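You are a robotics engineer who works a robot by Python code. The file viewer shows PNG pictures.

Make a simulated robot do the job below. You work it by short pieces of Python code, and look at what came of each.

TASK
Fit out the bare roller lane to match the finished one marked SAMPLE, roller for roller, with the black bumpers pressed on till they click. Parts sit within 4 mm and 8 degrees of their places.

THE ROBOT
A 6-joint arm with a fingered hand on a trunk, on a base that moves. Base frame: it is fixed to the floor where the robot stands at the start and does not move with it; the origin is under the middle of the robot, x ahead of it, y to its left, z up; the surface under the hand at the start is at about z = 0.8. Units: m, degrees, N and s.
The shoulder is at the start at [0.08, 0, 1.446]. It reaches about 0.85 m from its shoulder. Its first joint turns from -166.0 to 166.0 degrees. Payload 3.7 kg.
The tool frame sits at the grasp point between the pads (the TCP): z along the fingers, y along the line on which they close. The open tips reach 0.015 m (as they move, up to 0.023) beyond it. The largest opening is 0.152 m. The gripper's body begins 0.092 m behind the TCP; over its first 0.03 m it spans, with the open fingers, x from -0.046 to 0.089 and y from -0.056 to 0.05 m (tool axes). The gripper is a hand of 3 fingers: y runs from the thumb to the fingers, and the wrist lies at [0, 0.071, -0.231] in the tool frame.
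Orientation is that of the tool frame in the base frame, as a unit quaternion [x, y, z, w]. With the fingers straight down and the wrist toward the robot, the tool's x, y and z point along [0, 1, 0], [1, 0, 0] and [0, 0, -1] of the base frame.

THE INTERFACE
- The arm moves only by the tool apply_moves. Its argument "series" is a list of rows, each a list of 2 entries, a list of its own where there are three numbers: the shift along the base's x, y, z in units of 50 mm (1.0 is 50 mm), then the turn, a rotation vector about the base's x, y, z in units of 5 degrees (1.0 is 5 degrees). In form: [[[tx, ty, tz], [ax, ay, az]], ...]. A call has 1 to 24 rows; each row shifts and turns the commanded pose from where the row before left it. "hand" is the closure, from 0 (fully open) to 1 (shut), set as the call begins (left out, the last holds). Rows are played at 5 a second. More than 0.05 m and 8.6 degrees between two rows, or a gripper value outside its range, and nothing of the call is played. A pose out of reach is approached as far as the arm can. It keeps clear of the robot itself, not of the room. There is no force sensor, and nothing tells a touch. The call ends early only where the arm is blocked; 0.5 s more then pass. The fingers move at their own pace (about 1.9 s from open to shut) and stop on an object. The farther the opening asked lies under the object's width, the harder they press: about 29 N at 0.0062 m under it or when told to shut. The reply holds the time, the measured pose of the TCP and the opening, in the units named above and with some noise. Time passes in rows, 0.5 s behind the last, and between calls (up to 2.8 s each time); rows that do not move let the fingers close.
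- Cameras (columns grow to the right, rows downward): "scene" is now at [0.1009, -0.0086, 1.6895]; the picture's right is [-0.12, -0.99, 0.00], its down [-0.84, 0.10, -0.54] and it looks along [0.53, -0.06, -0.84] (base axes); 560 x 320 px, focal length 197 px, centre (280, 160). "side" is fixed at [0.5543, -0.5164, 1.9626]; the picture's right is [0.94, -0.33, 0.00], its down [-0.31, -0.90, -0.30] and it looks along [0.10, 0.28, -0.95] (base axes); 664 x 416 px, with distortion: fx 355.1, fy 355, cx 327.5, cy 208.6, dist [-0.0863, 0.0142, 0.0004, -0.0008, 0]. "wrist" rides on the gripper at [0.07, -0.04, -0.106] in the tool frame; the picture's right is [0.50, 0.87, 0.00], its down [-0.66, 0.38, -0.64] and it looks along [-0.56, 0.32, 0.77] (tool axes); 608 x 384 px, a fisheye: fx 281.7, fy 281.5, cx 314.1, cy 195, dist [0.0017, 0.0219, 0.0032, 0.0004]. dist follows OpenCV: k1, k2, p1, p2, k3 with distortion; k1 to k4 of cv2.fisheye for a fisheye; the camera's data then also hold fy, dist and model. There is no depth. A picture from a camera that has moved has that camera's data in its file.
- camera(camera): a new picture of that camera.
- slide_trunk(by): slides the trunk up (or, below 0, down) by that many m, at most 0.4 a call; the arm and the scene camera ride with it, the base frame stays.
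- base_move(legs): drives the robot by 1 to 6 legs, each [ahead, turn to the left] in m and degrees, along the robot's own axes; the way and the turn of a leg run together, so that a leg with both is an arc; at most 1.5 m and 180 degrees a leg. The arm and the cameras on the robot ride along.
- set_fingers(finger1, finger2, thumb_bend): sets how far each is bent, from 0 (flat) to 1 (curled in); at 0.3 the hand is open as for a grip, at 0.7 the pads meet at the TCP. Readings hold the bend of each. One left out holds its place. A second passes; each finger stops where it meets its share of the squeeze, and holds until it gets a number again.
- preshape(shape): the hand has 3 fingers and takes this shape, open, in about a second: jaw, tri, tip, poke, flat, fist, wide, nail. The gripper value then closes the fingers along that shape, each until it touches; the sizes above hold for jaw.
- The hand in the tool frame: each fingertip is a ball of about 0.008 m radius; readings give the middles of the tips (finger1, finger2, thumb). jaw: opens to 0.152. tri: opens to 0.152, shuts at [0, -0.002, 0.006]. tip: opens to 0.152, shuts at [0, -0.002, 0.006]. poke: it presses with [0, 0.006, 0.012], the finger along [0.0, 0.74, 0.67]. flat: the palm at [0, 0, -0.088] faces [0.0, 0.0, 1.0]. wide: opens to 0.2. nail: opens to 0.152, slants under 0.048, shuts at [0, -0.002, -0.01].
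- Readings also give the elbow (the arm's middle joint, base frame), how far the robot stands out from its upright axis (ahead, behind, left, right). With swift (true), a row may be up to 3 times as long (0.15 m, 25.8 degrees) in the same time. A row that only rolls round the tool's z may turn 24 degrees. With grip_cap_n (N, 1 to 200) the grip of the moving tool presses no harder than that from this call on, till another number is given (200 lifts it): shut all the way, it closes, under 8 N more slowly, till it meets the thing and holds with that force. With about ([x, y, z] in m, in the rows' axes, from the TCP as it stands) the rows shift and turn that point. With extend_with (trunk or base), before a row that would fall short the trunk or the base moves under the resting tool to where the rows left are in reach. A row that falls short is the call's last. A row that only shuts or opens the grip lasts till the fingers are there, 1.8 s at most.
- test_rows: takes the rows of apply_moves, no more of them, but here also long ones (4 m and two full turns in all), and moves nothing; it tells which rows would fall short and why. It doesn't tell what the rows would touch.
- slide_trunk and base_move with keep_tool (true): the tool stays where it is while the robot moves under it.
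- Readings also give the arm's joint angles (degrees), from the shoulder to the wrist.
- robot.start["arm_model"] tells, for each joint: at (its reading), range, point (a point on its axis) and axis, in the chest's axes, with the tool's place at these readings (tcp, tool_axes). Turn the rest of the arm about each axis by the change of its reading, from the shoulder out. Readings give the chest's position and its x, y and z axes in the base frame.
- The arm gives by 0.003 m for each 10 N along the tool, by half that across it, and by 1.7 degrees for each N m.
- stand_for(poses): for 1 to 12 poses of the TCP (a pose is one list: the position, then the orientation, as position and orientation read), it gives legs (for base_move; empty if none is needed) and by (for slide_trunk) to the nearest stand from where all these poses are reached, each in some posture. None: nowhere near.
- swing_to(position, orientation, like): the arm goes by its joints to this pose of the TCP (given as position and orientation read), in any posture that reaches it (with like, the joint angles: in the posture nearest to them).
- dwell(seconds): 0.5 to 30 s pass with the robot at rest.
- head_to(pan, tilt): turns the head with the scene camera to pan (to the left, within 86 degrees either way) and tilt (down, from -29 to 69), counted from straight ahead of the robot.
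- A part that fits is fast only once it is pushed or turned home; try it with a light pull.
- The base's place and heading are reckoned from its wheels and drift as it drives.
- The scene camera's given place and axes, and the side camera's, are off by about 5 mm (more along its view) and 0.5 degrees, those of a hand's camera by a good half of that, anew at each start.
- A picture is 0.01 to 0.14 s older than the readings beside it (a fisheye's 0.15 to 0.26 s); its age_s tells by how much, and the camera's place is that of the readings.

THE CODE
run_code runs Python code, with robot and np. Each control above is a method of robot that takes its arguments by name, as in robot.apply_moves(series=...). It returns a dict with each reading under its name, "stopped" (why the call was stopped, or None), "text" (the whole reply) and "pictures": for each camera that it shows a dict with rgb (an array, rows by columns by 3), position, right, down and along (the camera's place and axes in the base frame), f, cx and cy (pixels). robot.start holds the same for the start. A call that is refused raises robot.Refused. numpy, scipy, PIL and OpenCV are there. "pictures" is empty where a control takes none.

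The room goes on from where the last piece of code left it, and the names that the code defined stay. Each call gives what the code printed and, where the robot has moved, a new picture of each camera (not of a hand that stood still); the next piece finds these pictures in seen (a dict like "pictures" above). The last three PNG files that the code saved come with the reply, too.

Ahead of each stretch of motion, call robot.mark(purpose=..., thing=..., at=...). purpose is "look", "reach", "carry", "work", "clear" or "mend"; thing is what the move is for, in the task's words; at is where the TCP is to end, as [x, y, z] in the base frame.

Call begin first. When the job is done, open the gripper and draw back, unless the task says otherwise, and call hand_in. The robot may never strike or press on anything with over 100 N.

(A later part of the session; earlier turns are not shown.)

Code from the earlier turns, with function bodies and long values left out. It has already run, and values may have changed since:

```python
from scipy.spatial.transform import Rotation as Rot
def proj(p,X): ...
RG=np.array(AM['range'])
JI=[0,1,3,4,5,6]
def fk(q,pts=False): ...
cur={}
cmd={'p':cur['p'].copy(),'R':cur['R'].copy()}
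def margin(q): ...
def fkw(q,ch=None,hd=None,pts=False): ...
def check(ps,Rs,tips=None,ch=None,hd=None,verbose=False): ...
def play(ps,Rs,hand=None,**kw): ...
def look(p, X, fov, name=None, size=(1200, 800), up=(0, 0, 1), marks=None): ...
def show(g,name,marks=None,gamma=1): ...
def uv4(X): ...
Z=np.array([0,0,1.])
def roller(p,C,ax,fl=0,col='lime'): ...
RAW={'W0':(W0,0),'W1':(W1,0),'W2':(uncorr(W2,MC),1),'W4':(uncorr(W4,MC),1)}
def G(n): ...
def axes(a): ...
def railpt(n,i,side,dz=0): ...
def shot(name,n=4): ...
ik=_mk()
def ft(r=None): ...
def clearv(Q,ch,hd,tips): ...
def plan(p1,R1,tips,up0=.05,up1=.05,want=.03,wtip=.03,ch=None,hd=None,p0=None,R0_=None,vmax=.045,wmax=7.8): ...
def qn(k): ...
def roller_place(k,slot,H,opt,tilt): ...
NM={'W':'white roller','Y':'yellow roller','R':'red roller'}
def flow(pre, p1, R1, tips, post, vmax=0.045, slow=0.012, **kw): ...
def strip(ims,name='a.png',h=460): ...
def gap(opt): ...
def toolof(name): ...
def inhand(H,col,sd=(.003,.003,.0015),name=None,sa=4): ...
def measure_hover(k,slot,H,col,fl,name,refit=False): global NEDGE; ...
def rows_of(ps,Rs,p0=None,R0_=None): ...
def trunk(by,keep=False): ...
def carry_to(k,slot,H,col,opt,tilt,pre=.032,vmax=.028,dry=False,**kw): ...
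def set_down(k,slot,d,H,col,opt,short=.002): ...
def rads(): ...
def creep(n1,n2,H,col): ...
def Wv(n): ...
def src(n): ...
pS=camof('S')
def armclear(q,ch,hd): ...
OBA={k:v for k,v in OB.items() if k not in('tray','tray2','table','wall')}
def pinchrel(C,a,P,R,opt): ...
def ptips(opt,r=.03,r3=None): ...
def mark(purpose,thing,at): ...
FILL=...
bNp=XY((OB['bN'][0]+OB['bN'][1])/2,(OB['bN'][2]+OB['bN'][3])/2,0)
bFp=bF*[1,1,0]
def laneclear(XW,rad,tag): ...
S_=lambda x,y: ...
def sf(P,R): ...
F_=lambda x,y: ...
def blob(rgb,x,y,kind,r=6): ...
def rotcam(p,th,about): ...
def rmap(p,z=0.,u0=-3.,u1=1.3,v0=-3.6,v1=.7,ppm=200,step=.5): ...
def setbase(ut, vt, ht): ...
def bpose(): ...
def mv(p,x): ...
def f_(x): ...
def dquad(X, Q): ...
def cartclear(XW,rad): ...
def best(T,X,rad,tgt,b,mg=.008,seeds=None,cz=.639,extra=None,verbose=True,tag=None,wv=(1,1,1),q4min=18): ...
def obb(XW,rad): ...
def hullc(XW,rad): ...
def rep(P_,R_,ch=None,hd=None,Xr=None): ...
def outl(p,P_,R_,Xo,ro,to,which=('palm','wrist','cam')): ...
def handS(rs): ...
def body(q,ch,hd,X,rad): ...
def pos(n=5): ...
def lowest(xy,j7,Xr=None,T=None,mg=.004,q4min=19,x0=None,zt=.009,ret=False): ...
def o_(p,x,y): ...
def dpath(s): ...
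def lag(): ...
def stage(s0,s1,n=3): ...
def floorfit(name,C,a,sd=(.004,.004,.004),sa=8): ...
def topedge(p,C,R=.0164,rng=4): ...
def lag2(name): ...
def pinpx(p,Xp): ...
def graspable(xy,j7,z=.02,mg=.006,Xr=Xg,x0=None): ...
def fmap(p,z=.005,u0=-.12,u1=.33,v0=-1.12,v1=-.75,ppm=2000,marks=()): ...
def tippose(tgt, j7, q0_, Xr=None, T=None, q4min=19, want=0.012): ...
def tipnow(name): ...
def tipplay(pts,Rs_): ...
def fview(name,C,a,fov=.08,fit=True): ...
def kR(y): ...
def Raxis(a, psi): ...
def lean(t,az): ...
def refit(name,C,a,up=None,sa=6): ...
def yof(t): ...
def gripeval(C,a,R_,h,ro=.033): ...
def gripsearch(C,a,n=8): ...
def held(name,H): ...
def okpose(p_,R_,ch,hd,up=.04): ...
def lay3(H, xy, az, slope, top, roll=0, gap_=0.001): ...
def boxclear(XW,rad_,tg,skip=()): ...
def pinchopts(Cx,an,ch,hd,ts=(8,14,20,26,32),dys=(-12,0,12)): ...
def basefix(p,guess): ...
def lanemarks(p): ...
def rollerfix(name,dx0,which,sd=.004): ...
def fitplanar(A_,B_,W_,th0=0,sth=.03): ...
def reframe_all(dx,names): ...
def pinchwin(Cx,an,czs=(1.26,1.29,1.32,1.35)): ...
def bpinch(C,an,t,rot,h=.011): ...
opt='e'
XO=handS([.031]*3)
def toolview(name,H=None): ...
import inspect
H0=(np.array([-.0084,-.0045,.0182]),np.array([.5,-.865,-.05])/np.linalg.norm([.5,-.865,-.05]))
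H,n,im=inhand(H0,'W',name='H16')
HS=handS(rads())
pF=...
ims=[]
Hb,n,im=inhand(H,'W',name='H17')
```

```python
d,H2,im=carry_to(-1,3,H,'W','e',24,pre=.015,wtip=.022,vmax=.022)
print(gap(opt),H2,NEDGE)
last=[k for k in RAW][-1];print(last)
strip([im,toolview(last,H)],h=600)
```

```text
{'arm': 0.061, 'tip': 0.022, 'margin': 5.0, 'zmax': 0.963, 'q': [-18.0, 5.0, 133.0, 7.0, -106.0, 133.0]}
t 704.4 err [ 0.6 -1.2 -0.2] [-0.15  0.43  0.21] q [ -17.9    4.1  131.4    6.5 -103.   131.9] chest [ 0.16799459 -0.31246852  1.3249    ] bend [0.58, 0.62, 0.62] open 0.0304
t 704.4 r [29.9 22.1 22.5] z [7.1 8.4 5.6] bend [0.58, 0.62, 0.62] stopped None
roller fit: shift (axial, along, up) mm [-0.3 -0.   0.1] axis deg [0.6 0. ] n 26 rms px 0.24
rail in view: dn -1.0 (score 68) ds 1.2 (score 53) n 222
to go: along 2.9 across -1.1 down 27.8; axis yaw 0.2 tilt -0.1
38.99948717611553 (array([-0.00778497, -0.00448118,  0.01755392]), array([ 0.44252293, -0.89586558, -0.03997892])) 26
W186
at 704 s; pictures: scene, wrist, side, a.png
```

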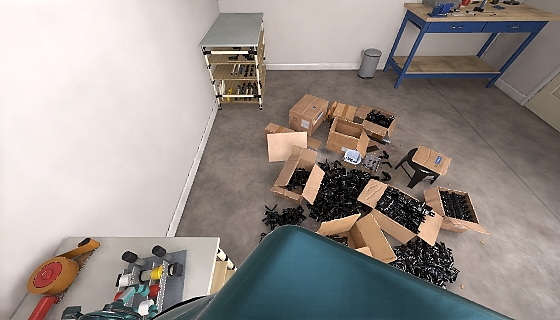

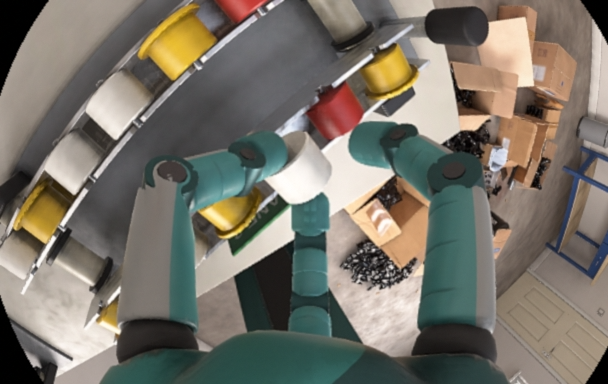

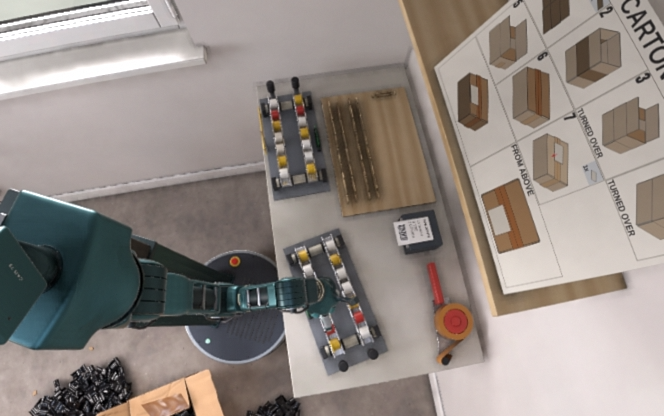

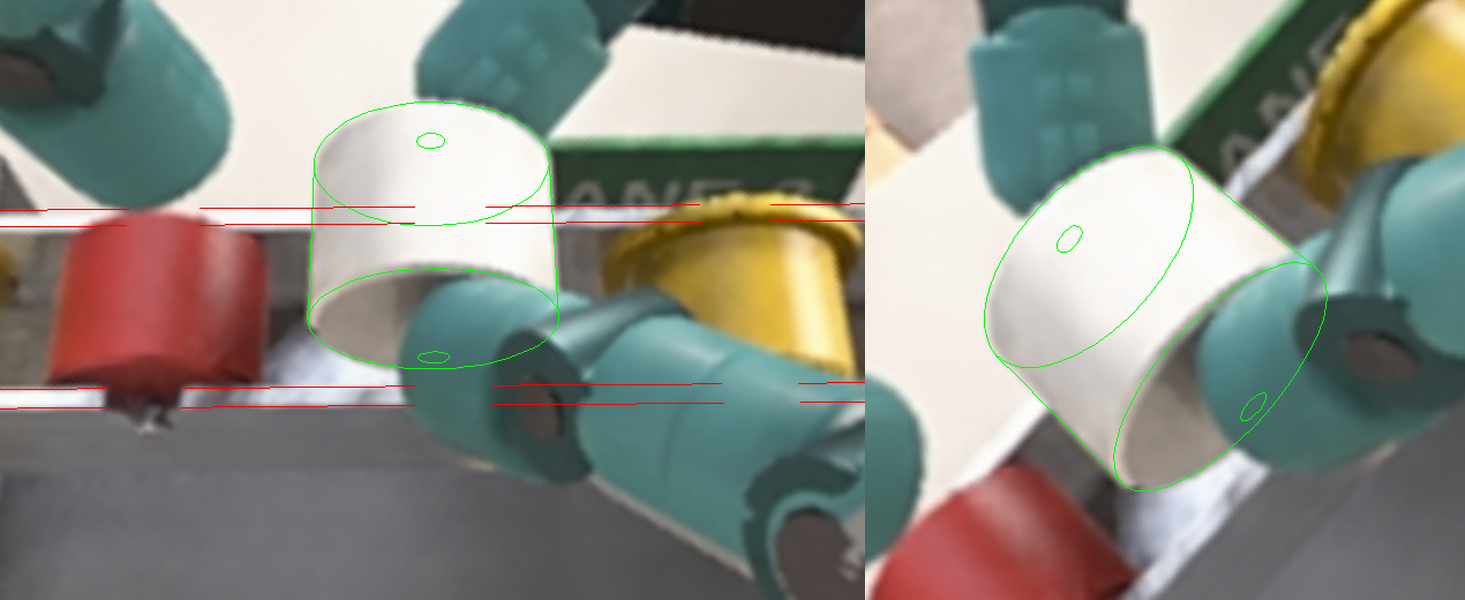

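```python
ok,im=set_down(-1,3,d,H2,'W',opt,.0078)
print(ok)
strip([im],h=600)
```

```text
t 706.0 err [ 0.1 -1.4  0.2] [-0.32  0.19 -0.09] q [-18.5   1.3 129.4   5.8 -97.8 132.2] chest [ 0.16809459 -0.31246867  1.3249    ] bend [0.58, 0.62, 0.62] open 0.0302
t 706.0 r [29.9 23.3 22.5] z [7.1 9.2 5.6] bend [0.58, 0.62, 0.62] stopped None
roller fit: shift (axial, along, up) mm [ 1.2  0.1 -0.2] axis deg [1.3 0.5] n 33 rms px 0.69
stands 0.6 above aim
t 706.9 r [29.9 29.5 31.3] z [7.1 7.6 6.5] bend [0.58, 0.58, 0.58] stopped None
True
at 707 s; pictures: scene, wrist, side, a.png
```

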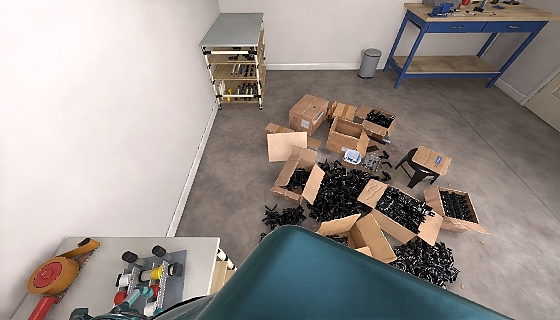

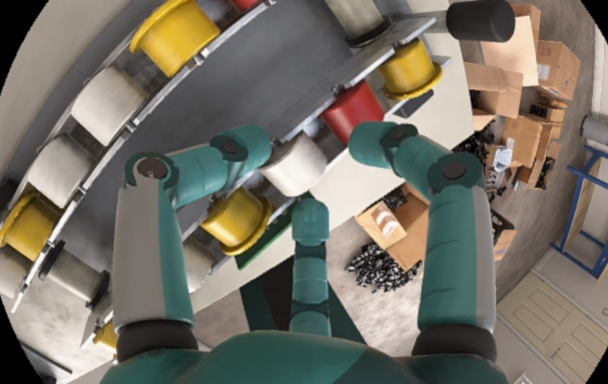

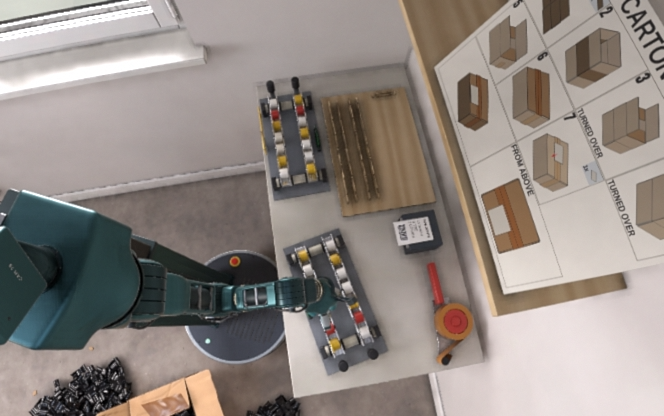

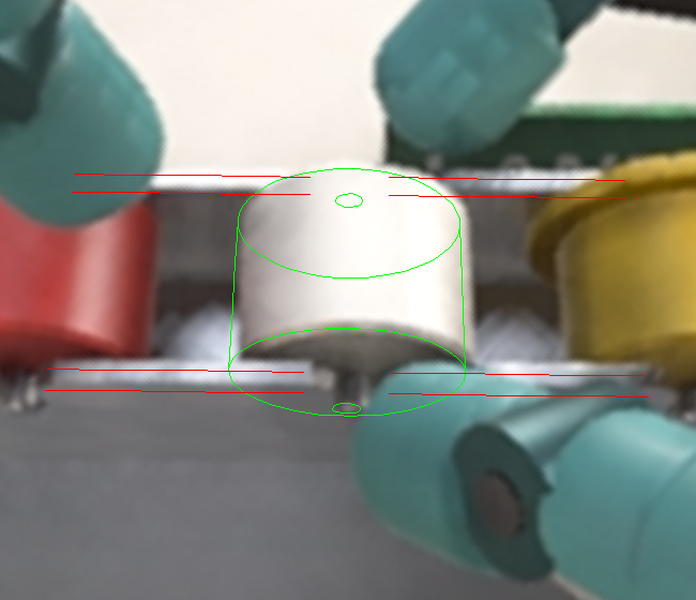

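```python
FILL[(-1,3)]='W'
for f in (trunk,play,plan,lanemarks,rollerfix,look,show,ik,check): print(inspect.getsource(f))
print(uv4(cmd['p']),cmd['R'].round(2),cur['ch'],cur['r'].keys())
print(OBA)
```

```text
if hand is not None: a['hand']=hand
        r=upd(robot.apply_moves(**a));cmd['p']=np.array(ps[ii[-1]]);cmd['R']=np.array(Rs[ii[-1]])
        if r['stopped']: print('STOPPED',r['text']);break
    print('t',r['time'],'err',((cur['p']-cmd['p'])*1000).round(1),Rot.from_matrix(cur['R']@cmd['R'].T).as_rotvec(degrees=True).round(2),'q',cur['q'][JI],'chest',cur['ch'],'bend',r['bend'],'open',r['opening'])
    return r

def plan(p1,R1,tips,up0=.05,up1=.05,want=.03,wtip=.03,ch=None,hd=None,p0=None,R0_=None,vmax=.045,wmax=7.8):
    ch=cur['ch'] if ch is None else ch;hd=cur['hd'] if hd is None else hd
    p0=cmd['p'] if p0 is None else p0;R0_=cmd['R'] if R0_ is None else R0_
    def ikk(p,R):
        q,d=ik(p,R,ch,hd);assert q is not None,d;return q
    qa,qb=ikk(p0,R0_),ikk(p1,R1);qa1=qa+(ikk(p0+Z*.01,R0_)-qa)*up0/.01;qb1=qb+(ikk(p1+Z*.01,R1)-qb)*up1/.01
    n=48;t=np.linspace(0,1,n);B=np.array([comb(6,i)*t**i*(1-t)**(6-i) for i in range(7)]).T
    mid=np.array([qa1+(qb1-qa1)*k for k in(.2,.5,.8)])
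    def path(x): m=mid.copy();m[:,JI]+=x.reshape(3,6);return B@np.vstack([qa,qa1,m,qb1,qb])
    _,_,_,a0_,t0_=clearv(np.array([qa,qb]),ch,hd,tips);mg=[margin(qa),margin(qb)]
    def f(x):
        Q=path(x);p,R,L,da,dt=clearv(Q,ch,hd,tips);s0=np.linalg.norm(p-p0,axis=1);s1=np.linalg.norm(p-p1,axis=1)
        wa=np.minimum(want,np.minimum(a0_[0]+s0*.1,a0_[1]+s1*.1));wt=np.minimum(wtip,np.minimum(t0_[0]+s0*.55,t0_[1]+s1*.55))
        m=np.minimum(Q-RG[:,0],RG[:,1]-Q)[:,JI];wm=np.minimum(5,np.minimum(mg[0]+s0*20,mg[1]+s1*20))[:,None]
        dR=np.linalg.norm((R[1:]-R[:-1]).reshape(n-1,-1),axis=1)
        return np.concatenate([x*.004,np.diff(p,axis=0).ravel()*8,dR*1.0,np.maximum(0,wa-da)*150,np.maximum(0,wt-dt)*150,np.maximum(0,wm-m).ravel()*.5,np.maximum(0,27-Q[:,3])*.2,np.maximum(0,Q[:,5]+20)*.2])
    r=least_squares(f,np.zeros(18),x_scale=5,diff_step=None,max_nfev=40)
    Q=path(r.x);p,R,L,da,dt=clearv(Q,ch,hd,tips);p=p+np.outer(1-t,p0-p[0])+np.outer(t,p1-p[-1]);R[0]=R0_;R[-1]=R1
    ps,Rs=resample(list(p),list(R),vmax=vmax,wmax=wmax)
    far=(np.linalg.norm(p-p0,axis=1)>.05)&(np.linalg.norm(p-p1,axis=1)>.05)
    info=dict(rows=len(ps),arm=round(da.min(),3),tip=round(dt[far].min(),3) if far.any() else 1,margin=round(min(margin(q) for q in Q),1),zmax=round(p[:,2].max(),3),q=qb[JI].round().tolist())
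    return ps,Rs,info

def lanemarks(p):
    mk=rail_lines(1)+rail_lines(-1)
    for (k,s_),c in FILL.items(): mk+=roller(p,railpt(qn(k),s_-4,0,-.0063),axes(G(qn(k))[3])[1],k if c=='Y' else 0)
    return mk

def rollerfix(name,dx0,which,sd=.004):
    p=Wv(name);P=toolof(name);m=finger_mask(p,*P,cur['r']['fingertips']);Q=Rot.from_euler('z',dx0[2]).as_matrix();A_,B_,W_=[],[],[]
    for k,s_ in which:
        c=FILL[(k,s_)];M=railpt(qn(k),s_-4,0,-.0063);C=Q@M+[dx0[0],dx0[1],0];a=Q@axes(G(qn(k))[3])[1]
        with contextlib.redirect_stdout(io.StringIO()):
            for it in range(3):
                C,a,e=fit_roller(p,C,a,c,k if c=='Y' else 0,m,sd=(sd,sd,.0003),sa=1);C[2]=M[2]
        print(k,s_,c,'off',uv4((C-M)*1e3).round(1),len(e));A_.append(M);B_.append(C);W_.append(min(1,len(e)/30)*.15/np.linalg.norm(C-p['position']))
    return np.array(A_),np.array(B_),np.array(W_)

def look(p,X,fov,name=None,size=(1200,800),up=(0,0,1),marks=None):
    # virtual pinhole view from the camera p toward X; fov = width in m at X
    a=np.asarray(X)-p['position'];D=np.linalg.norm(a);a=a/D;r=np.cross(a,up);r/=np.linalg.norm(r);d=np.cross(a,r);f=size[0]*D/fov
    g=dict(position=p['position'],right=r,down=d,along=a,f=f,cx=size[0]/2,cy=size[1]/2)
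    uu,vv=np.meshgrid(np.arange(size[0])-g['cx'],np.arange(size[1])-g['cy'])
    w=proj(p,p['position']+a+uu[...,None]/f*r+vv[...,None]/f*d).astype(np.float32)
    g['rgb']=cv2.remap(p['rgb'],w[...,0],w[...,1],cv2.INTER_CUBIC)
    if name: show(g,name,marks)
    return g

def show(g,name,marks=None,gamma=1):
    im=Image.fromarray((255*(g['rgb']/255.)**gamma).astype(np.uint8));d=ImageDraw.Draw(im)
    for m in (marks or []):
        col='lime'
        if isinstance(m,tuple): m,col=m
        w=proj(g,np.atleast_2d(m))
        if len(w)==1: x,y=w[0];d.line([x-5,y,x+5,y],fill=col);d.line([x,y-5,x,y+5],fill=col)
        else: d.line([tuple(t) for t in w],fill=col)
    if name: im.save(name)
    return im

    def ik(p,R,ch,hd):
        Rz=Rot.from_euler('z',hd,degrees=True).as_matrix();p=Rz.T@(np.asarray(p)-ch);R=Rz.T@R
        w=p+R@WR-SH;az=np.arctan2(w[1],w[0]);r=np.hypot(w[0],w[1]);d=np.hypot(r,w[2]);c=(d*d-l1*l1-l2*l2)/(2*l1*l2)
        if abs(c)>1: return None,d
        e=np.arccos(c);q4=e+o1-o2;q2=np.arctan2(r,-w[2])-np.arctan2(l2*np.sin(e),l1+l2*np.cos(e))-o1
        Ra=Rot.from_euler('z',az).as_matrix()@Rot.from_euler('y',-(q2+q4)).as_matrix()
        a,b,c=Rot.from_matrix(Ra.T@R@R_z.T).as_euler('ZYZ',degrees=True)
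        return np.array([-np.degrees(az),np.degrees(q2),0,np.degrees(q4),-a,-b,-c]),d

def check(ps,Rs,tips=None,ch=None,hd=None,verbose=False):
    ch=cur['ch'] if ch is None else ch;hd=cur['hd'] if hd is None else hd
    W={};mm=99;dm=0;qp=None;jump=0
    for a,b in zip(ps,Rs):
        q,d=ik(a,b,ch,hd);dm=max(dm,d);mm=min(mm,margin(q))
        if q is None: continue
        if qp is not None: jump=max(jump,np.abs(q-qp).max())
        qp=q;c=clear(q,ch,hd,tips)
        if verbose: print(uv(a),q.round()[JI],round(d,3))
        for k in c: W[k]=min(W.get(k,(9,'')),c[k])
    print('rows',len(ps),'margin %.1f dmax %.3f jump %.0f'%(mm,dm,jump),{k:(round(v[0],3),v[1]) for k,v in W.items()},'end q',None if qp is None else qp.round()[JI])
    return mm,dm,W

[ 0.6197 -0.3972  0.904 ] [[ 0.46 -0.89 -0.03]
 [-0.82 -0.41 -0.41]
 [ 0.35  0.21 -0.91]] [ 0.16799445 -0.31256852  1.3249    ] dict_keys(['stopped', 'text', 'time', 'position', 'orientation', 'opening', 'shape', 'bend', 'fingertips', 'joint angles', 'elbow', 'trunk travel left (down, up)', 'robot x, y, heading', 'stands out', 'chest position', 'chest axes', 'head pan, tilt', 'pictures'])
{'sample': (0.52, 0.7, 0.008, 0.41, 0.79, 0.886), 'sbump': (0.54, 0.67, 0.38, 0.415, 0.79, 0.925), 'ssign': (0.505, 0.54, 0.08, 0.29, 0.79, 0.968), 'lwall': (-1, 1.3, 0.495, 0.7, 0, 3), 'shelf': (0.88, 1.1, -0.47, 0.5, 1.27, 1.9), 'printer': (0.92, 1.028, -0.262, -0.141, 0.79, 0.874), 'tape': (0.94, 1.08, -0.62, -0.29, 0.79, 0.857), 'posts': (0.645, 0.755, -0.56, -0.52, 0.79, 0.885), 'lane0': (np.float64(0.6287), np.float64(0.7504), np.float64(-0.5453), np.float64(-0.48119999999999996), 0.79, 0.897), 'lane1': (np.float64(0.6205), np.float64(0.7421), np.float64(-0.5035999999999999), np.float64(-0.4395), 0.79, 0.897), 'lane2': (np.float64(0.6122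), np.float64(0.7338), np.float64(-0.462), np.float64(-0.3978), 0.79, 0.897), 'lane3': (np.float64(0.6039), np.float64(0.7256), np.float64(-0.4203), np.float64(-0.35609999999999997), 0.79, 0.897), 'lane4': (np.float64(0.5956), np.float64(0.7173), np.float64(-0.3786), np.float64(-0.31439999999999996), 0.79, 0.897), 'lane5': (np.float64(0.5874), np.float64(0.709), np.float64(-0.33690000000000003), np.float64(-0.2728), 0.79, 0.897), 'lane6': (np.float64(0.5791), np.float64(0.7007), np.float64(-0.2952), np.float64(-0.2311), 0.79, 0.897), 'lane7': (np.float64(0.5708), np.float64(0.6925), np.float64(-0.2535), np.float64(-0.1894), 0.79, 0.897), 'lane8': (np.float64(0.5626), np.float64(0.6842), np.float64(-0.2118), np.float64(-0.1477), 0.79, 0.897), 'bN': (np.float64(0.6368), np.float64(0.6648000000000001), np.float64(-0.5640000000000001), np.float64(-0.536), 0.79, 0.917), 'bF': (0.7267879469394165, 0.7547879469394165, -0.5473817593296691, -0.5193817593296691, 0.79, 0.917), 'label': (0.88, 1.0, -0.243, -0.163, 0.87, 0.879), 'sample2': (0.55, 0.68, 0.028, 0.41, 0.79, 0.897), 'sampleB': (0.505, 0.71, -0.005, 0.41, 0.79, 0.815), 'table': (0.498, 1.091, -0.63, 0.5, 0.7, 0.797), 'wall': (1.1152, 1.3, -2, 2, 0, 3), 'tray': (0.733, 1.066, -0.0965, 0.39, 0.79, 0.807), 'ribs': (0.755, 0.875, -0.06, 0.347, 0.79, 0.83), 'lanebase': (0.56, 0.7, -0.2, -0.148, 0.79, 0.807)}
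at 707 s; pictures: none, as the robot has not moved
```

```python
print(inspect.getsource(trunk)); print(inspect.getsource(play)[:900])
print(cur['r']['trunk travel left (down, up)'],cur['r']['head pan, tilt'],cur['r']['shape'])
for dz in (0,.04,.06,.08,.1): print(dz,ik(cmd['p']+Z*dz,cmd['R'],cur['ch'],cur['hd'])[0][JI].round(1))
print(RG[JI])
# where would the lane appear in the wrist camera after a straight lift?
p=Wv([k for k in RAW][-1])
pts=np.array([railpt(qn(k),s-4,0,-.0063) for k in(-1,1) for s in(1,4,7)]+[bNp,bFp])
for dz in(.08,.12,.16,.2):
    print(dz,proj({**p,'position':p['position']+Z*dz},pts).round().tolist())
```

```text
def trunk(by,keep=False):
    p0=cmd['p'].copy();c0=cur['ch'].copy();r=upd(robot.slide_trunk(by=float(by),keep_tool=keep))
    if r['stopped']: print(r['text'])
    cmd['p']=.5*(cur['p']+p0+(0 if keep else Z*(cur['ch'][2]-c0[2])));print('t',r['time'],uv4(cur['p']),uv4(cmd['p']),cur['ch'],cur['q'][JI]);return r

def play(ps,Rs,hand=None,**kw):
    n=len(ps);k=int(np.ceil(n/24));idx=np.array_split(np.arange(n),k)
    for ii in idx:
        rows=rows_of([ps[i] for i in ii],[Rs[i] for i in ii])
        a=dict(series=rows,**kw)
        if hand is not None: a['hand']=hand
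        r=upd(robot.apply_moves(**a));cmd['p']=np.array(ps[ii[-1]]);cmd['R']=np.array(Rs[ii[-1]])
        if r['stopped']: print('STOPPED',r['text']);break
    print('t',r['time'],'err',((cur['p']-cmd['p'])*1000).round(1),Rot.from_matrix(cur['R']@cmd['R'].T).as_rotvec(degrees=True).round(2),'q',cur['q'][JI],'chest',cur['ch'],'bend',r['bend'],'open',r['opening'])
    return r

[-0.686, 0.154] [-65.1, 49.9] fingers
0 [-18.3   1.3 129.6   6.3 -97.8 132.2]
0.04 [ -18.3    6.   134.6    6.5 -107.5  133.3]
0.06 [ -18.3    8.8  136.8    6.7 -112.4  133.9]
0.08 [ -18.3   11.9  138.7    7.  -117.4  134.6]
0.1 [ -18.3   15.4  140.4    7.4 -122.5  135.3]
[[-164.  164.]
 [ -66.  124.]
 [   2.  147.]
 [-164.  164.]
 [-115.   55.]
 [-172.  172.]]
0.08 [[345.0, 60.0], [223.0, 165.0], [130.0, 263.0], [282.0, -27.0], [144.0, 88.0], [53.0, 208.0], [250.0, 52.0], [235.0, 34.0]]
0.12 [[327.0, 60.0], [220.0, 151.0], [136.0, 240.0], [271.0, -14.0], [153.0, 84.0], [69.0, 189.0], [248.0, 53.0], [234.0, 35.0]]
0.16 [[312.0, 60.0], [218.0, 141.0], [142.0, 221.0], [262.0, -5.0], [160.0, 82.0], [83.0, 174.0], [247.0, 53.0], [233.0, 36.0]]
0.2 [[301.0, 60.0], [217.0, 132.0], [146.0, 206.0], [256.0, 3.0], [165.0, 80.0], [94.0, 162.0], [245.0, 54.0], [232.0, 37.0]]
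at 707 s; pictures: none, as the robot has not moved
```

```python
mark('clear','roller lane',cmd['p']+Z*.14)
trunk(.14)
p=shot('F1',6)
Cc=(railpt(qn(1),0,0,0)+railpt(qn(-1),0,0,0))/2
g=look(p,Cc,.50,None,(1400,800),up=Z)
im1=show(g,'a.png',[],.9);im2=show(g,'b.png',lanemarks(p),.9)
```

```text
t 709.1 [ 0.6198 -0.3989  1.0424] [ 0.6198 -0.3981  1.044 ] [ 0.16689256 -0.31386692  1.4664    ] [-18.5   1.2 129.3   5.8 -97.5 132.2]
at 709 s; pictures: scene, wrist, side, a.png, b.png
```

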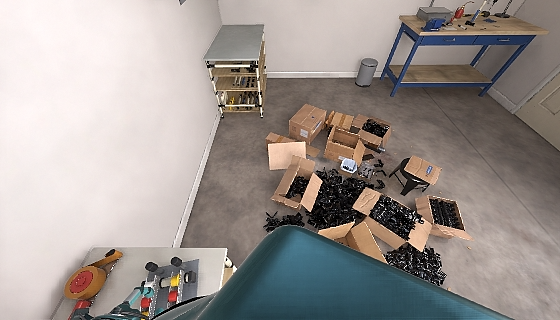

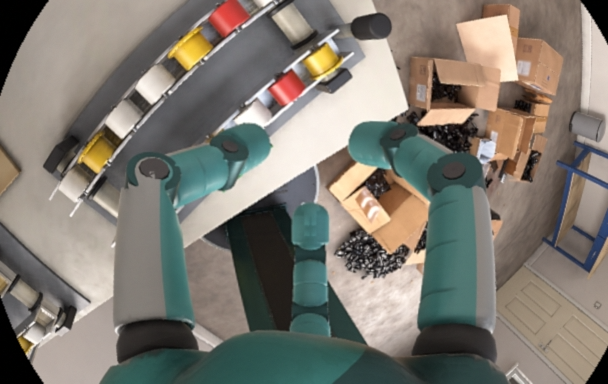

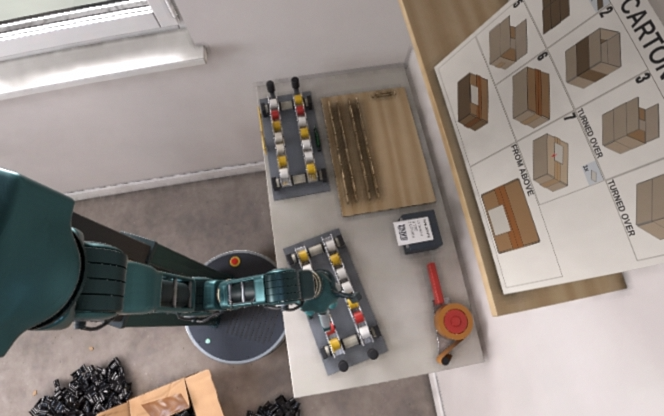

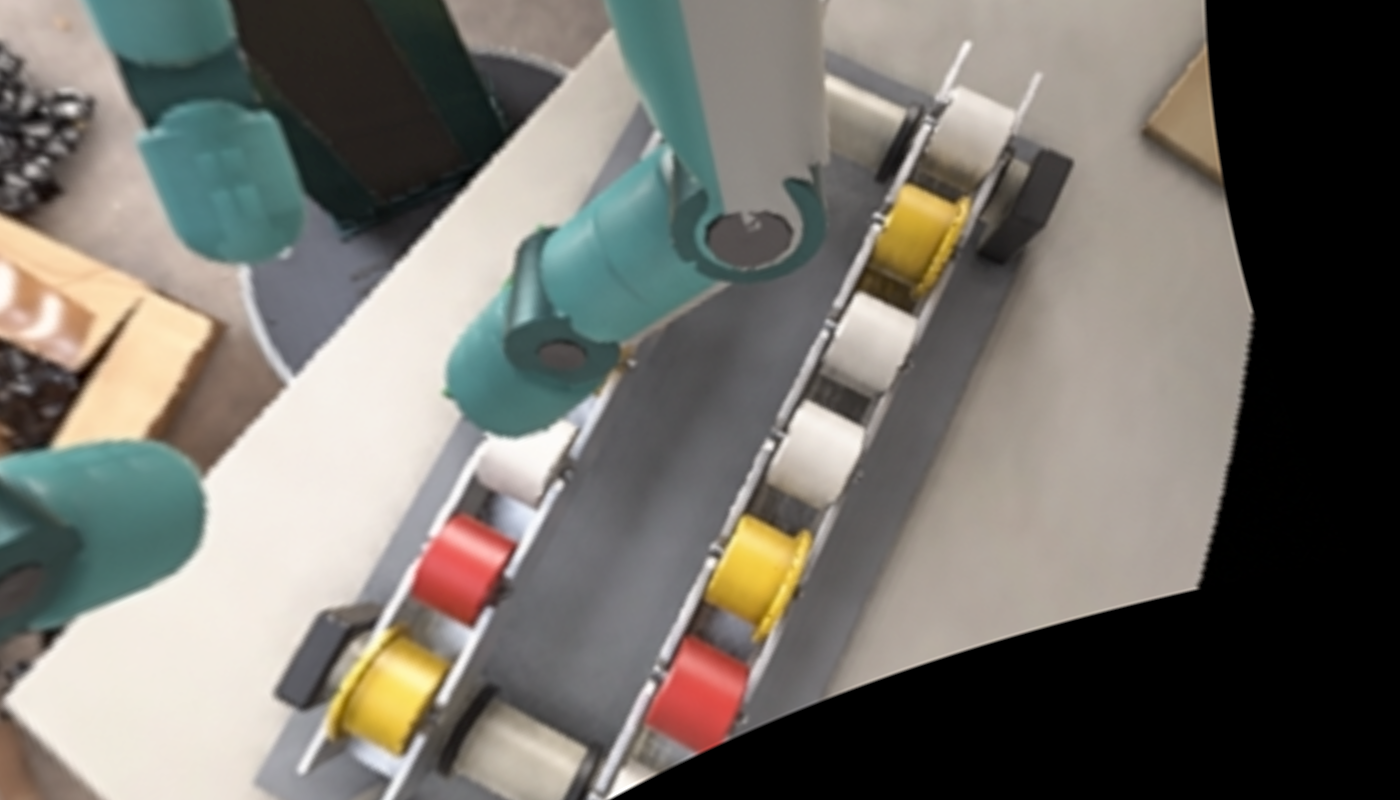

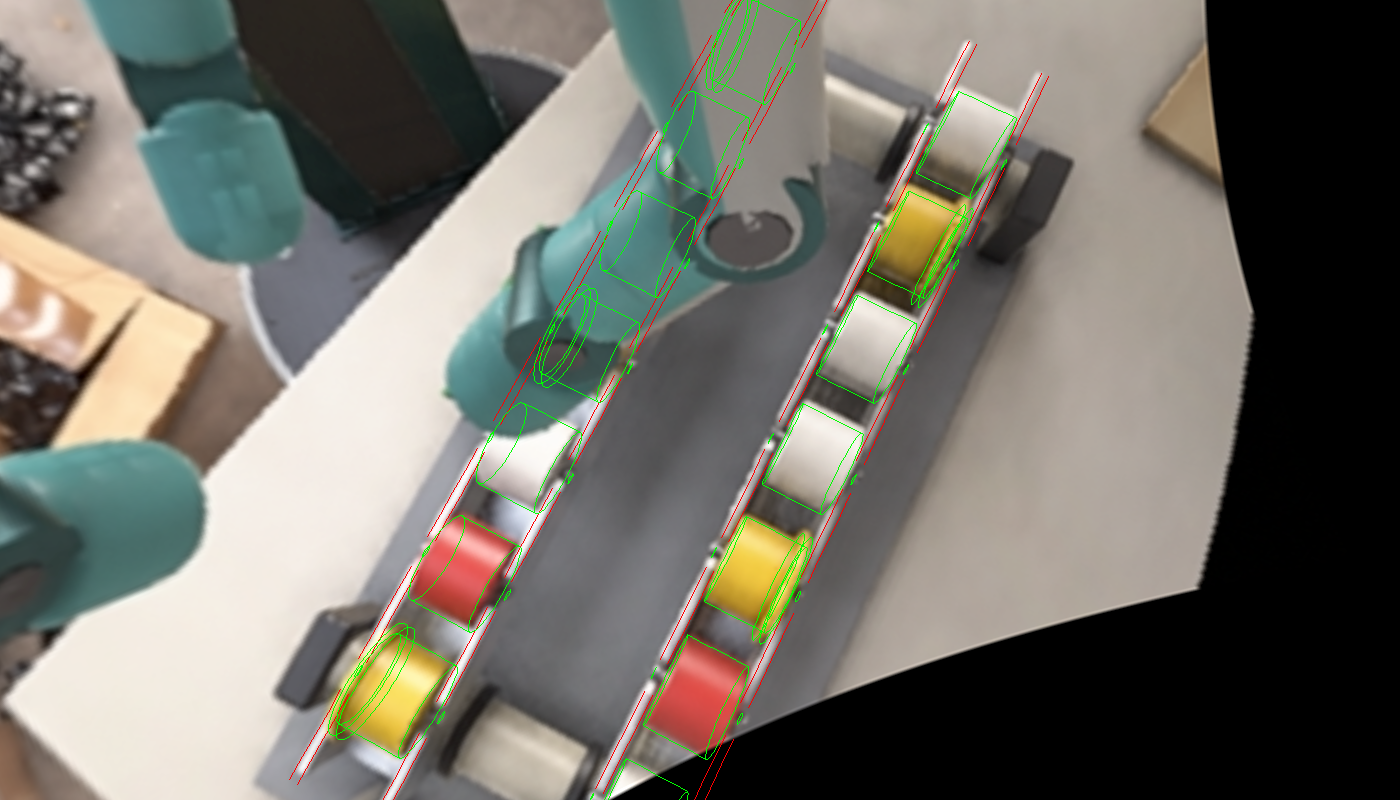

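```python
q0=cur['q'].copy();print(q0)
pw=Wv('F1');Pt=toolof('F1')
camT=dict(position=Pt[1].T@(pw['position']-Pt[0]),right=Pt[1].T@pw['right'],down=Pt[1].T@pw['down'],along=Pt[1].T@pw['along'])
print(camT)
def camat(P_,R_): return {**pw,'position':P_+R_@camT['position'],'right':R_@camT['right'],'down':R_@camT['down'],'along':R_@camT['along']}
print(fkw(q0,cur['ch'],cur['hd']))
```

```text
[-18.5   1.2   0.  129.3   5.8 -97.5 132.2]
{'position': array([ 0.07118668, -0.03815342, -0.10769077]), 'right': array([ 5.00762544e-01,  8.65584688e-01, -1.49384035e-04]), 'down': array([-0.66309678,  0.38350725, -0.64282568]), 'along': array([-0.55636277,  0.32200208,  0.76601248])}
(array([ 0.56940019, -0.6699511 ,  0.9433    ]), array([[ 0.56760365,  0.82330195,  0.        ],
       [ 0.82330195, -0.56760365,  0.        ],
       [ 0.        ,  0.        , -1.        ]]))
at 709 s; pictures: none, as the robot has not moved
```

```python
lanepts=np.array([railpt(qn(k),s-4,0,-.0063) for k in(-1,1) for s in range(1,8)]+[np.r_[bNp[:2],.905],np.r_[bFp[:2],.905]])
Hopen=handS(np.array([.08,.08,.08]))
print(np.shape(Hopen[0]))
pS2={**pS}
def occl(campos,pts,X,rad):
    out=[]
    for t in pts:
        d_=t-campos;L=np.linalg.norm(d_);d_=d_/L;s=np.clip((X-campos)@d_,0,L);out.append((np.linalg.norm(X-campos-s[:,None]*d_,axis=1)-rad-.018*s/L).min())
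    return np.array(out)
res=[]
p0,R0=cmd['p'].copy(),cmd['R'].copy()
for yaw in (25,35,45,55):
  for du in (0,.03):
   for roll in range(-120,41,20):
    for tl in (0,10,20):
        Q=Rot.from_euler('z',yaw,degrees=True).as_matrix();c=cur['ch']*[1,1,0]
        ax=np.cross(Z,(p0-c)*[1,1,0]);ax/=np.linalg.norm(ax)
        R1=Q@Rot.from_rotvec(-ax*np.radians(tl)).as_matrix()@R0@Rot.from_euler('z',roll,degrees=True).as_matrix()
        rdir=(p0-c)*[1,1,0];rdir/=np.linalg.norm(rdir)
        p1=c+Q@(p0-c+rdir*(du+.004*tl))+Z*(.04+.002*tl)
        q,_=ik(p1,R1,cur['ch'],cur['hd'])
        if q is None or margin(q)<4: continue
        cm=camat(p1,R1);w=proj(cm,lanepts);inb=(w[:,0]>25)&(w[:,0]<585)&(w[:,1]>12)&(w[:,1]<330)
        oc=occl(cm['position'],lanepts,Hopen[0]@R1.T+p1,Hopen[1])
        res.append((int((inb&(oc>0)).sum()),yaw,du,roll,tl,uv4(p1).round(3).tolist(),q[JI].round().tolist()))
res.sort(key=lambda t:(-t[0],abs(t[3])+t[1]+t[4]))
for t in res[:15]: print(t)
```

```text
(94, 3)
(0, 25, 0, 0, 0, [0.632, -0.217, 1.084], [-49.0, 9.0, 130.0, 3.0, -106.0, 137.0])
(0, 25, 0.03, 0, 0, [0.661, -0.213, 1.084], [-48.0, 13.0, 124.0, 4.0, -104.0, 136.0])
(0, 25, 0, 0, 10, [0.671, -0.211, 1.104], [-49.0, 9.0, 130.0, 1.0, -97.0, 135.0])
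(0, 25, 0.03, 0, 10, [0.701, -0.206, 1.104], [-48.0, 13.0, 124.0, 2.0, -95.0, 134.0])
(0, 35, 0, 0, 0, [0.614, -0.146, 1.084], [-61.0, 10.0, 128.0, 2.0, -105.0, 138.0])
(0, 35, 0.03, 0, 0, [0.643, -0.137, 1.084], [-59.0, 14.0, 122.0, 3.0, -103.0, 137.0])
(0, 25, 0, 0, 20, [0.711, -0.205, 1.124], [-49.0, 10.0, 129.0, -1.0, -86.0, 133.0])
(0, 25, 0, 20, 0, [0.632, -0.217, 1.084], [-54.0, 6.0, 131.0, -10.0, -97.0, 154.0])
(0, 25, 0.03, 0, 20, [0.74, -0.2, 1.124], [-48.0, 14.0, 123.0, 0.0, -84.0, 132.0])
(0, 25, 0.03, 20, 0, [0.661, -0.213, 1.084], [-52.0, 10.0, 126.0, -9.0, -95.0, 152.0])
(0, 35, 0, 0, 10, [0.652, -0.133, 1.104], [-61.0, 11.0, 128.0, -0.0, -96.0, 136.0])
(0, 35, 0.03, 0, 10, [0.68, -0.124, 1.104], [-59.0, 15.0, 122.0, 1.0, -94.0, 135.0])
(0, 45, 0, 0, 0, [0.585, -0.079, 1.084], [-72.0, 12.0, 125.0, 1.0, -104.0, 139.0])
(0, 45, 0.03, 0, 0, [0.611, -0.065, 1.084], [-70.0, 16.0, 119.0, 2.0, -102.0, 138.0])
(0, 25, 0, -20, 10, [0.671, -0.211, 1.104], [-47.0, 13.0, 128.0, 10.0, -108.0, 119.0])
at 709 s; pictures: none, as the robot has not moved
```

```python
print(np.isnan(Hopen[0]).sum(),Hopen[1].max(),Hopen[0][:3], np.shape(XO) if not isinstance(XO,tuple) else [np.shape(x) for x in XO])
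cm=camat(p0,R0);print(proj(cm,lanepts).round());print(occl(cm['position'],lanepts,Hopen[0]@R0.T+p0,Hopen[1]).round(3))
print(set(Hopen[2]))
```

```text
0 0.04 [[ 0.06928203  0.04        0.006     ]
 [ 0.06856386  0.03958537  0.00089171]
 [ 0.0678457   0.03917073 -0.00421659]] [(94, 3), (94,), (94,)]
[[320.  59.]
 [287.  85.]
 [253. 114.]
 [220. 144.]
 [189. 174.]
 [162. 203.]
 [139. 229.]
 [268. -11.]
 [230.  16.]
 [192.  48.]
 [157.  81.]
 [126. 116.]
 [ 99. 149.]
 [ 76. 180.]
 [377.  25.]
 [329. -52.]]
[-0.013 -0.013 -0.013 -0.013 -0.013 -0.013 -0.013 -0.013 -0.013 -0.013
 -0.013 -0.013 -0.013 -0.013 -0.013 -0.013]
{np.str_('f2'), np.str_('wrist'), np.str_('th'), np.str_('cam'), np.str_('palm'), np.str_('f1')}
at 709 s; pictures: none, as the robot has not moved
```

```python
kf=np.isin(Hopen[2],['f1','f2','th'])
res=[]
for yaw in (25,35,45,55):
  for du in (0,.03):
   for roll in range(-180,41,15):
    for tl in (0,10,20,30,40):
        Q=Rot.from_euler('z',yaw,degrees=True).as_matrix();c=cur['ch']*[1,1,0]
        ax=np.cross(Z,(p0-c)*[1,1,0]);ax/=np.linalg.norm(ax)
        R1=Q@Rot.from_rotvec(-ax*np.radians(tl)).as_matrix()@R0@Rot.from_euler('z',roll,degrees=True).as_matrix()
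        rdir=(p0-c)*[1,1,0];rdir/=np.linalg.norm(rdir)
        p1=c+Q@(p0-c+rdir*(du+.003*tl))+Z*(.04+.002*tl)
        q,_=ik(p1,R1,cur['ch'],cur['hd'])
        if q is None or margin(q)<4: continue
        cm=camat(p1,R1);w=proj(cm,lanepts);inb=(w[:,0]>25)&(w[:,0]<585)&(w[:,1]>12)&(w[:,1]<330)
        oc=occl(cm['position'],lanepts,Hopen[0][kf]@R1.T+p1,Hopen[1][kf])
        res.append((int((inb&(oc>0)).sum()),yaw,du,roll,tl,uv4(p1).round(3).tolist(),q[JI].round().tolist()))
res.sort(key=lambda t:(-t[0],abs(t[3])+t[1]+t[4]))
for t in res[:20]: print(t)
```

```text
(16, 25, 0, -15, 20, [0.691, -0.208, 1.124], [-48.0, 10.0, 132.0, 6.0, -97.0, 121.0])
(16, 25, 0.03, -15, 20, [0.72, -0.203, 1.124], [-47.0, 14.0, 126.0, 7.0, -95.0, 119.0])
(16, 25, 0, -30, 20, [0.691, -0.208, 1.124], [-46.0, 13.0, 130.0, 11.0, -107.0, 109.0])
(16, 25, 0.03, -30, 20, [0.72, -0.203, 1.124], [-45.0, 17.0, 124.0, 12.0, -105.0, 108.0])
(16, 35, 0, -30, 20, [0.671, -0.127, 1.124], [-58.0, 14.0, 128.0, 10.0, -106.0, 110.0])
(16, 35, 0.03, -30, 20, [0.699, -0.117, 1.124], [-57.0, 18.0, 121.0, 11.0, -104.0, 109.0])
(16, 45, 0.03, -30, 10, [0.637, -0.051, 1.104], [-68.0, 21.0, 117.0, 13.0, -110.0, 113.0])
(16, 45, 0, -30, 20, [0.637, -0.051, 1.124], [-69.0, 16.0, 125.0, 9.0, -105.0, 111.0])
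(16, 55, 0.03, -30, 10, [0.591, 0.019, 1.104], [-78.0, 22.0, 114.0, 12.0, -109.0, 113.0])
(15, 25, 0, 0, 0, [0.632, -0.217, 1.084], [-49.0, 9.0, 130.0, 3.0, -106.0, 137.0])
(15, 25, 0.03, 0, 0, [0.661, -0.213, 1.084], [-48.0, 13.0, 124.0, 4.0, -104.0, 136.0])
(15, 25, 0, 0, 10, [0.661, -0.213, 1.104], [-50.0, 8.0, 132.0, 0.0, -97.0, 135.0])
(15, 25, 0.03, 15, 0, [0.661, -0.213, 1.084], [-51.0, 11.0, 126.0, -6.0, -97.0, 148.0])
(15, 25, 0, -15, 10, [0.661, -0.213, 1.104], [-48.0, 11.0, 131.0, 8.0, -106.0, 124.0])
(15, 25, 0.03, -15, 10, [0.691, -0.208, 1.104], [-46.0, 15.0, 125.0, 9.0, -104.0, 122.0])
(15, 25, 0, -30, 30, [0.72, -0.203, 1.144], [-47.0, 12.0, 130.0, 9.0, -97.0, 106.0])
(15, 55, 0, -30, 20, [0.591, 0.019, 1.124], [-80.0, 18.0, 122.0, 9.0, -104.0, 111.0])
(14, 25, 0.03, 0, 10, [0.691, -0.208, 1.104], [-48.0, 12.0, 126.0, 1.0, -95.0, 134.0])
(14, 25, 0, 15, 0, [0.632, -0.217, 1.084], [-53.0, 7.0, 131.0, -7.0, -99.0, 149.0])
(14, 25, 0, 0, 20, [0.691, -0.208, 1.124], [-50.0, 7.0, 133.0, -2.0, -87.0, 133.0])
at 709 s; pictures: none, as the robot has not moved
```

```python
yaw,du,roll,tl=35,0,-30,20
Q=Rot.from_euler('z',yaw,degrees=True).as_matrix()
R1=Q@Rot.from_rotvec(-ax*np.radians(tl)).as_matrix()@R0@Rot.from_euler('z',roll,degrees=True).as_matrix()
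p1=c+Q@(p0-c+rdir*(du+.003*tl))+Z*(.04+.002*tl)
from scipy.spatial.transform import Slerp
ss=np.array([.04,.12,.23,.36,.5,.64,.77,.88,.96,1.0])
ps=[p0+(p1-p0)*s for s in ss];Rs=list(Slerp([0,1],Rot.from_matrix([R0,R1]))(ss).as_matrix())
check(ps,Rs)
print(min(boxclear(Hopen[0]@R_.T+P_,Hopen[1],Hopen[2]) for P_,R_ in zip(ps,Rs)),max(np.linalg.norm(np.diff([p0]+ps,axis=0),axis=1)),Rot.from_matrix(R1@R0.T).magnitude()*57.3*.14)
mm=min(margin(ik(P_,R_,cur['ch'],cur['hd'])[0]) for P_,R_ in zip(ps,Rs));print(mm)
if mm>3:
    mark('clear','roller lane',p1)
    play(ps,Rs,hand=0.0)
    p=shot('F2',8)
    upv=axes(G(qn(1))[3])[1]
    g=look(p,Cc,.48,None,(1500,700),up=upv)
    im1=show(g,'a.png',[],.9);im2=show(g,'b.png',lanemarks(p),.9)
```

```text
rows 10 margin 9.1 dmax 0.336 jump 6 {'upper': (0.211, 'shelf'), 'fore': (-0.037, 'shelf'), 'wrist': (-0.037, 'shelf'), 'cam': (0.056, 'shelf')} end q [ -58.   14.  128.   10. -106.  110.]
(120.2, 'th', 'lane4') 0.0402197083648616 8.73489780452045
9.062014314831117
Traceback (most recent call last):
  File "code397", line 13, in <module>
    play(ps,Rs,hand=0.0)
    ~~~~^^^^^^^^^^^^^^^^
  File "code11", line 52, in play
    r=upd(robot.apply_moves(**a));cmd['p']=np.array(ps[ii[-1]]);cmd['R']=np.array(Rs[ii[-1]])
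          ~~~~~~~~~~~~~~~~~^^^^^
Refused: row 5 steps farther than a row can; nothing moved
at 709 s; pictures: scene, wrist, side
```

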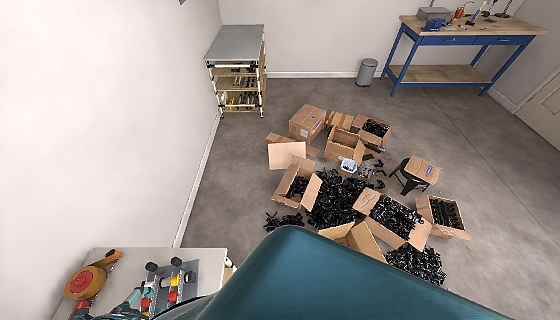

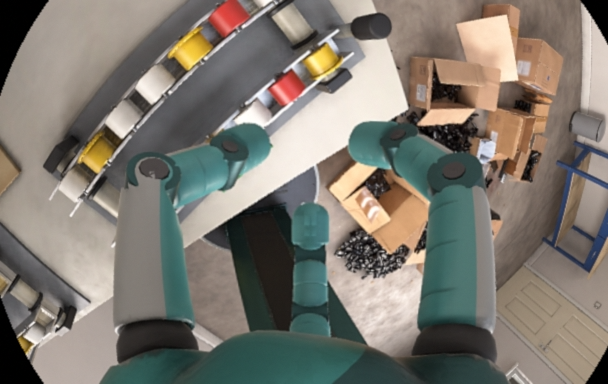

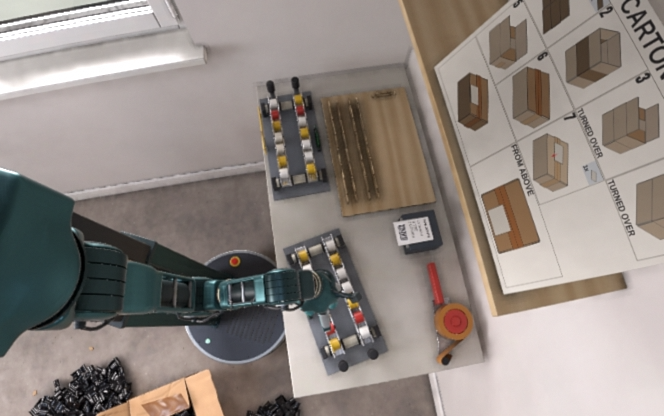

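```python
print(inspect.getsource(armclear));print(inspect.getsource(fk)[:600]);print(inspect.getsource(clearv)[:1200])
ss=np.array([.03,.09,.18,.29,.41,.53,.65,.76,.86,.93,.98,1.0])
ps=[p0+(p1-p0)*s for s in ss];Rs=list(Slerp([0,1],Rot.from_matrix([R0,R1]))(ss).as_matrix())
for P_,R_ in list(zip([p0]+ps,[R0]+Rs))[::3]: print(uv4(P_),'wrist',uv4(P_+R_@np.array([0,.071,-.231])))
print('elbow now',uv4(np.array(cur['r']['elbow'])),'chest',uv4(cur['ch']))
Qs=np.array([ik(P_,R_,cur['ch'],cur['hd'])[0] for P_,R_ in zip(ps,Rs)])
o=clearv(Qs,cur['ch'],cur['hd'],ptips('e',.08));print(uv4(o[0][-1]),o[3].round(3),o[4].round(3))
print(robot.test_rows(series=rows_of(ps,Rs))['text'])
```

```text
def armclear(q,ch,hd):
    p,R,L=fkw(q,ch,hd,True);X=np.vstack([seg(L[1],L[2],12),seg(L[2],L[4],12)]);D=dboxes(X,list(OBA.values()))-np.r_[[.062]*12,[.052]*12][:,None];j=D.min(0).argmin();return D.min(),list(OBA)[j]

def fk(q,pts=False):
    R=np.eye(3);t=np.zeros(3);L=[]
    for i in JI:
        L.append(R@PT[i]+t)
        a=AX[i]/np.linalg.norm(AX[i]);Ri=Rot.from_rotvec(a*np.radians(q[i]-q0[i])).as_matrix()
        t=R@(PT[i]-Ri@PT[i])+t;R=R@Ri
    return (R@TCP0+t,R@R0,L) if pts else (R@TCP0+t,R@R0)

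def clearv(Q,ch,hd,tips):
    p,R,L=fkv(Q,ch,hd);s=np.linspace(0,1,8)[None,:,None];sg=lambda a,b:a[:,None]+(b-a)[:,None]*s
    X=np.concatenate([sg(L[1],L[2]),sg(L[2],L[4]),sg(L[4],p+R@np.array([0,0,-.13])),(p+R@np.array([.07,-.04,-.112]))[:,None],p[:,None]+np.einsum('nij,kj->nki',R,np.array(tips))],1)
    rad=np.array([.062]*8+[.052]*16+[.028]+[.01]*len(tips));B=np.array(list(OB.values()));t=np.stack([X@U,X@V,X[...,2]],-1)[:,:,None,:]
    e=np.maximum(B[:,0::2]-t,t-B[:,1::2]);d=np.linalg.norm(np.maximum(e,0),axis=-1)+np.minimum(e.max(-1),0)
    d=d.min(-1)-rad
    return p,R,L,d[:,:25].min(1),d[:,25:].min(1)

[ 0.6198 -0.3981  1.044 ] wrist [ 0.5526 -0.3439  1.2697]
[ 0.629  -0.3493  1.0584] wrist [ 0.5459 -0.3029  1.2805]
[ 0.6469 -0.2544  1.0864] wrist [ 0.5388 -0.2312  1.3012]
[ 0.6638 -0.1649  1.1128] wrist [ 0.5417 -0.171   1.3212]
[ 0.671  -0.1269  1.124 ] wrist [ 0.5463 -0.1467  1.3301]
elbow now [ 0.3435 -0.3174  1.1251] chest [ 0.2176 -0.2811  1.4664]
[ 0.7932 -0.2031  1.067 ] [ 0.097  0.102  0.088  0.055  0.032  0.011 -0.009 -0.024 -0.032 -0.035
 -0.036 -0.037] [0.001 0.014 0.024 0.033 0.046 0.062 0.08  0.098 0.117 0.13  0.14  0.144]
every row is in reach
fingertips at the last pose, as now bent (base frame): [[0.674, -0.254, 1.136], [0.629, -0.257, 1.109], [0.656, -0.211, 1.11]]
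at 709 s; pictures: scene, wrist, side
```

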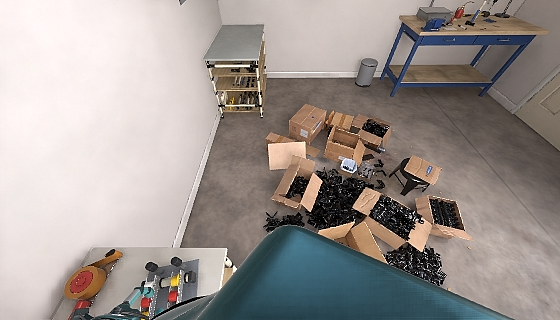

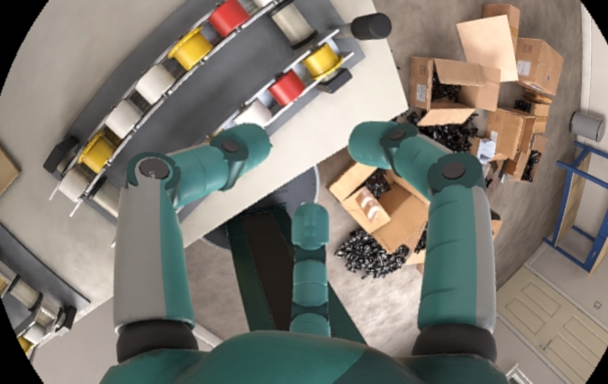

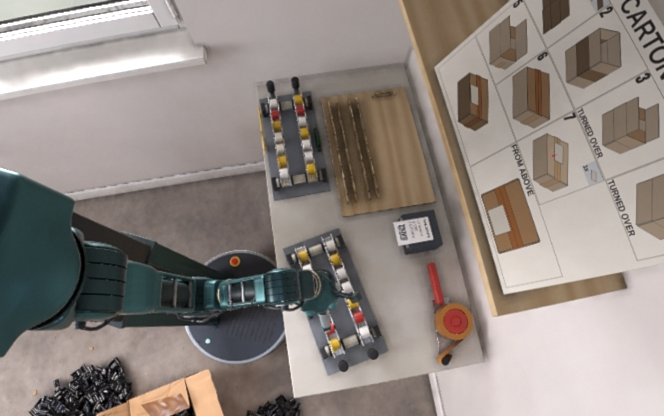

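```python
am=robot.start['arm_model'];print(am if len(str(am))<1500 else str(am)[:1500])
```

```text
{'at': [7.03, 49.92, 0.0, 25.54, -4.99, -115.17, -7.53], 'range': [[-164.0, 164.0], [-66.0, 124.0], [0.0, 0.0], [2.0, 147.0], [-164.0, 164.0], [-115.0, 55.0], [-172.0, 172.0]], 'point': [[0.0799, 0.0, 0.0983], [0.0799, 0.0, 0.0001], [0.1577, -0.0096, -0.0659], [0.3615, -0.0347, -0.1929], [0.4332, -0.0436, -0.2478], [0.6042, -0.0647, -0.2925], [0.5592, -0.0647, -0.3461]], 'axis': [[0.0, 0.0, -1.0], [-0.1225, -0.9925, 0.0], [0.0, 0.0, 0.0], [-0.1225, -0.9925, 0.0], [0.9607, -0.1185, -0.251], [-0.1003, -0.9914, 0.0842], [-0.6428, 0.0, -0.766]], 'slides': [False, False, False, False, False, False, False], 'tcp': [0.5335, -0.0647, -0.5231], 'tool_axes': [[0.0, 1.0, 0.0], [1.0, 0.0, 0.0], [0.0, 0.0, -1.0]]}
at 709 s; pictures: none, as the robot has not moved
```

```python
Rst,pst=R0.copy(),p0.copy()
q0=np.array(am['at']);R0=np.array(am['tool_axes']).T
print(uv4(fkw(cur['q'])[0]),uv4(cur['p']))
mm,dm,W_=check(ps,Rs)
if mm>3 and min(v[0] for v in W_.values())>.05:
    mark('clear','roller lane',p1)
    play(ps,Rs,hand=0.0)
    p=shot('F2',8)
    upv=axes(G(qn(1))[3])[1]
    g=look(p,Cc,.48,None,(1500,700),up=upv)
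    im1=show(g,'a.png',[],.9);im2=show(g,'b.png',lanemarks(p),.9)
```

```text
[ 0.6185 -0.3993  1.0441] [ 0.6198 -0.3989  1.0424]
rows 12 margin 9.1 dmax 0.336 jump 6 {'upper': (0.243, 'lane8'), 'fore': (0.253, 'lane8'), 'wrist': (0.216, 'lane4'), 'cam': (0.178, 'shelf')} end q [ -58.   14.  128.   10. -106.  110.]
t 711.8 err [-0.3  1.5  0.5] [-0.22 -0.15  0.18] q [ -58.2   14.2  128.3    9.7 -106.2  109.9] chest [ 0.16709314 -0.31346721  1.4665    ] bend [0.3, 0.3, 0.3] open 0.1521
at 712 s; pictures: scene, wrist, side, a.png, b.png
```

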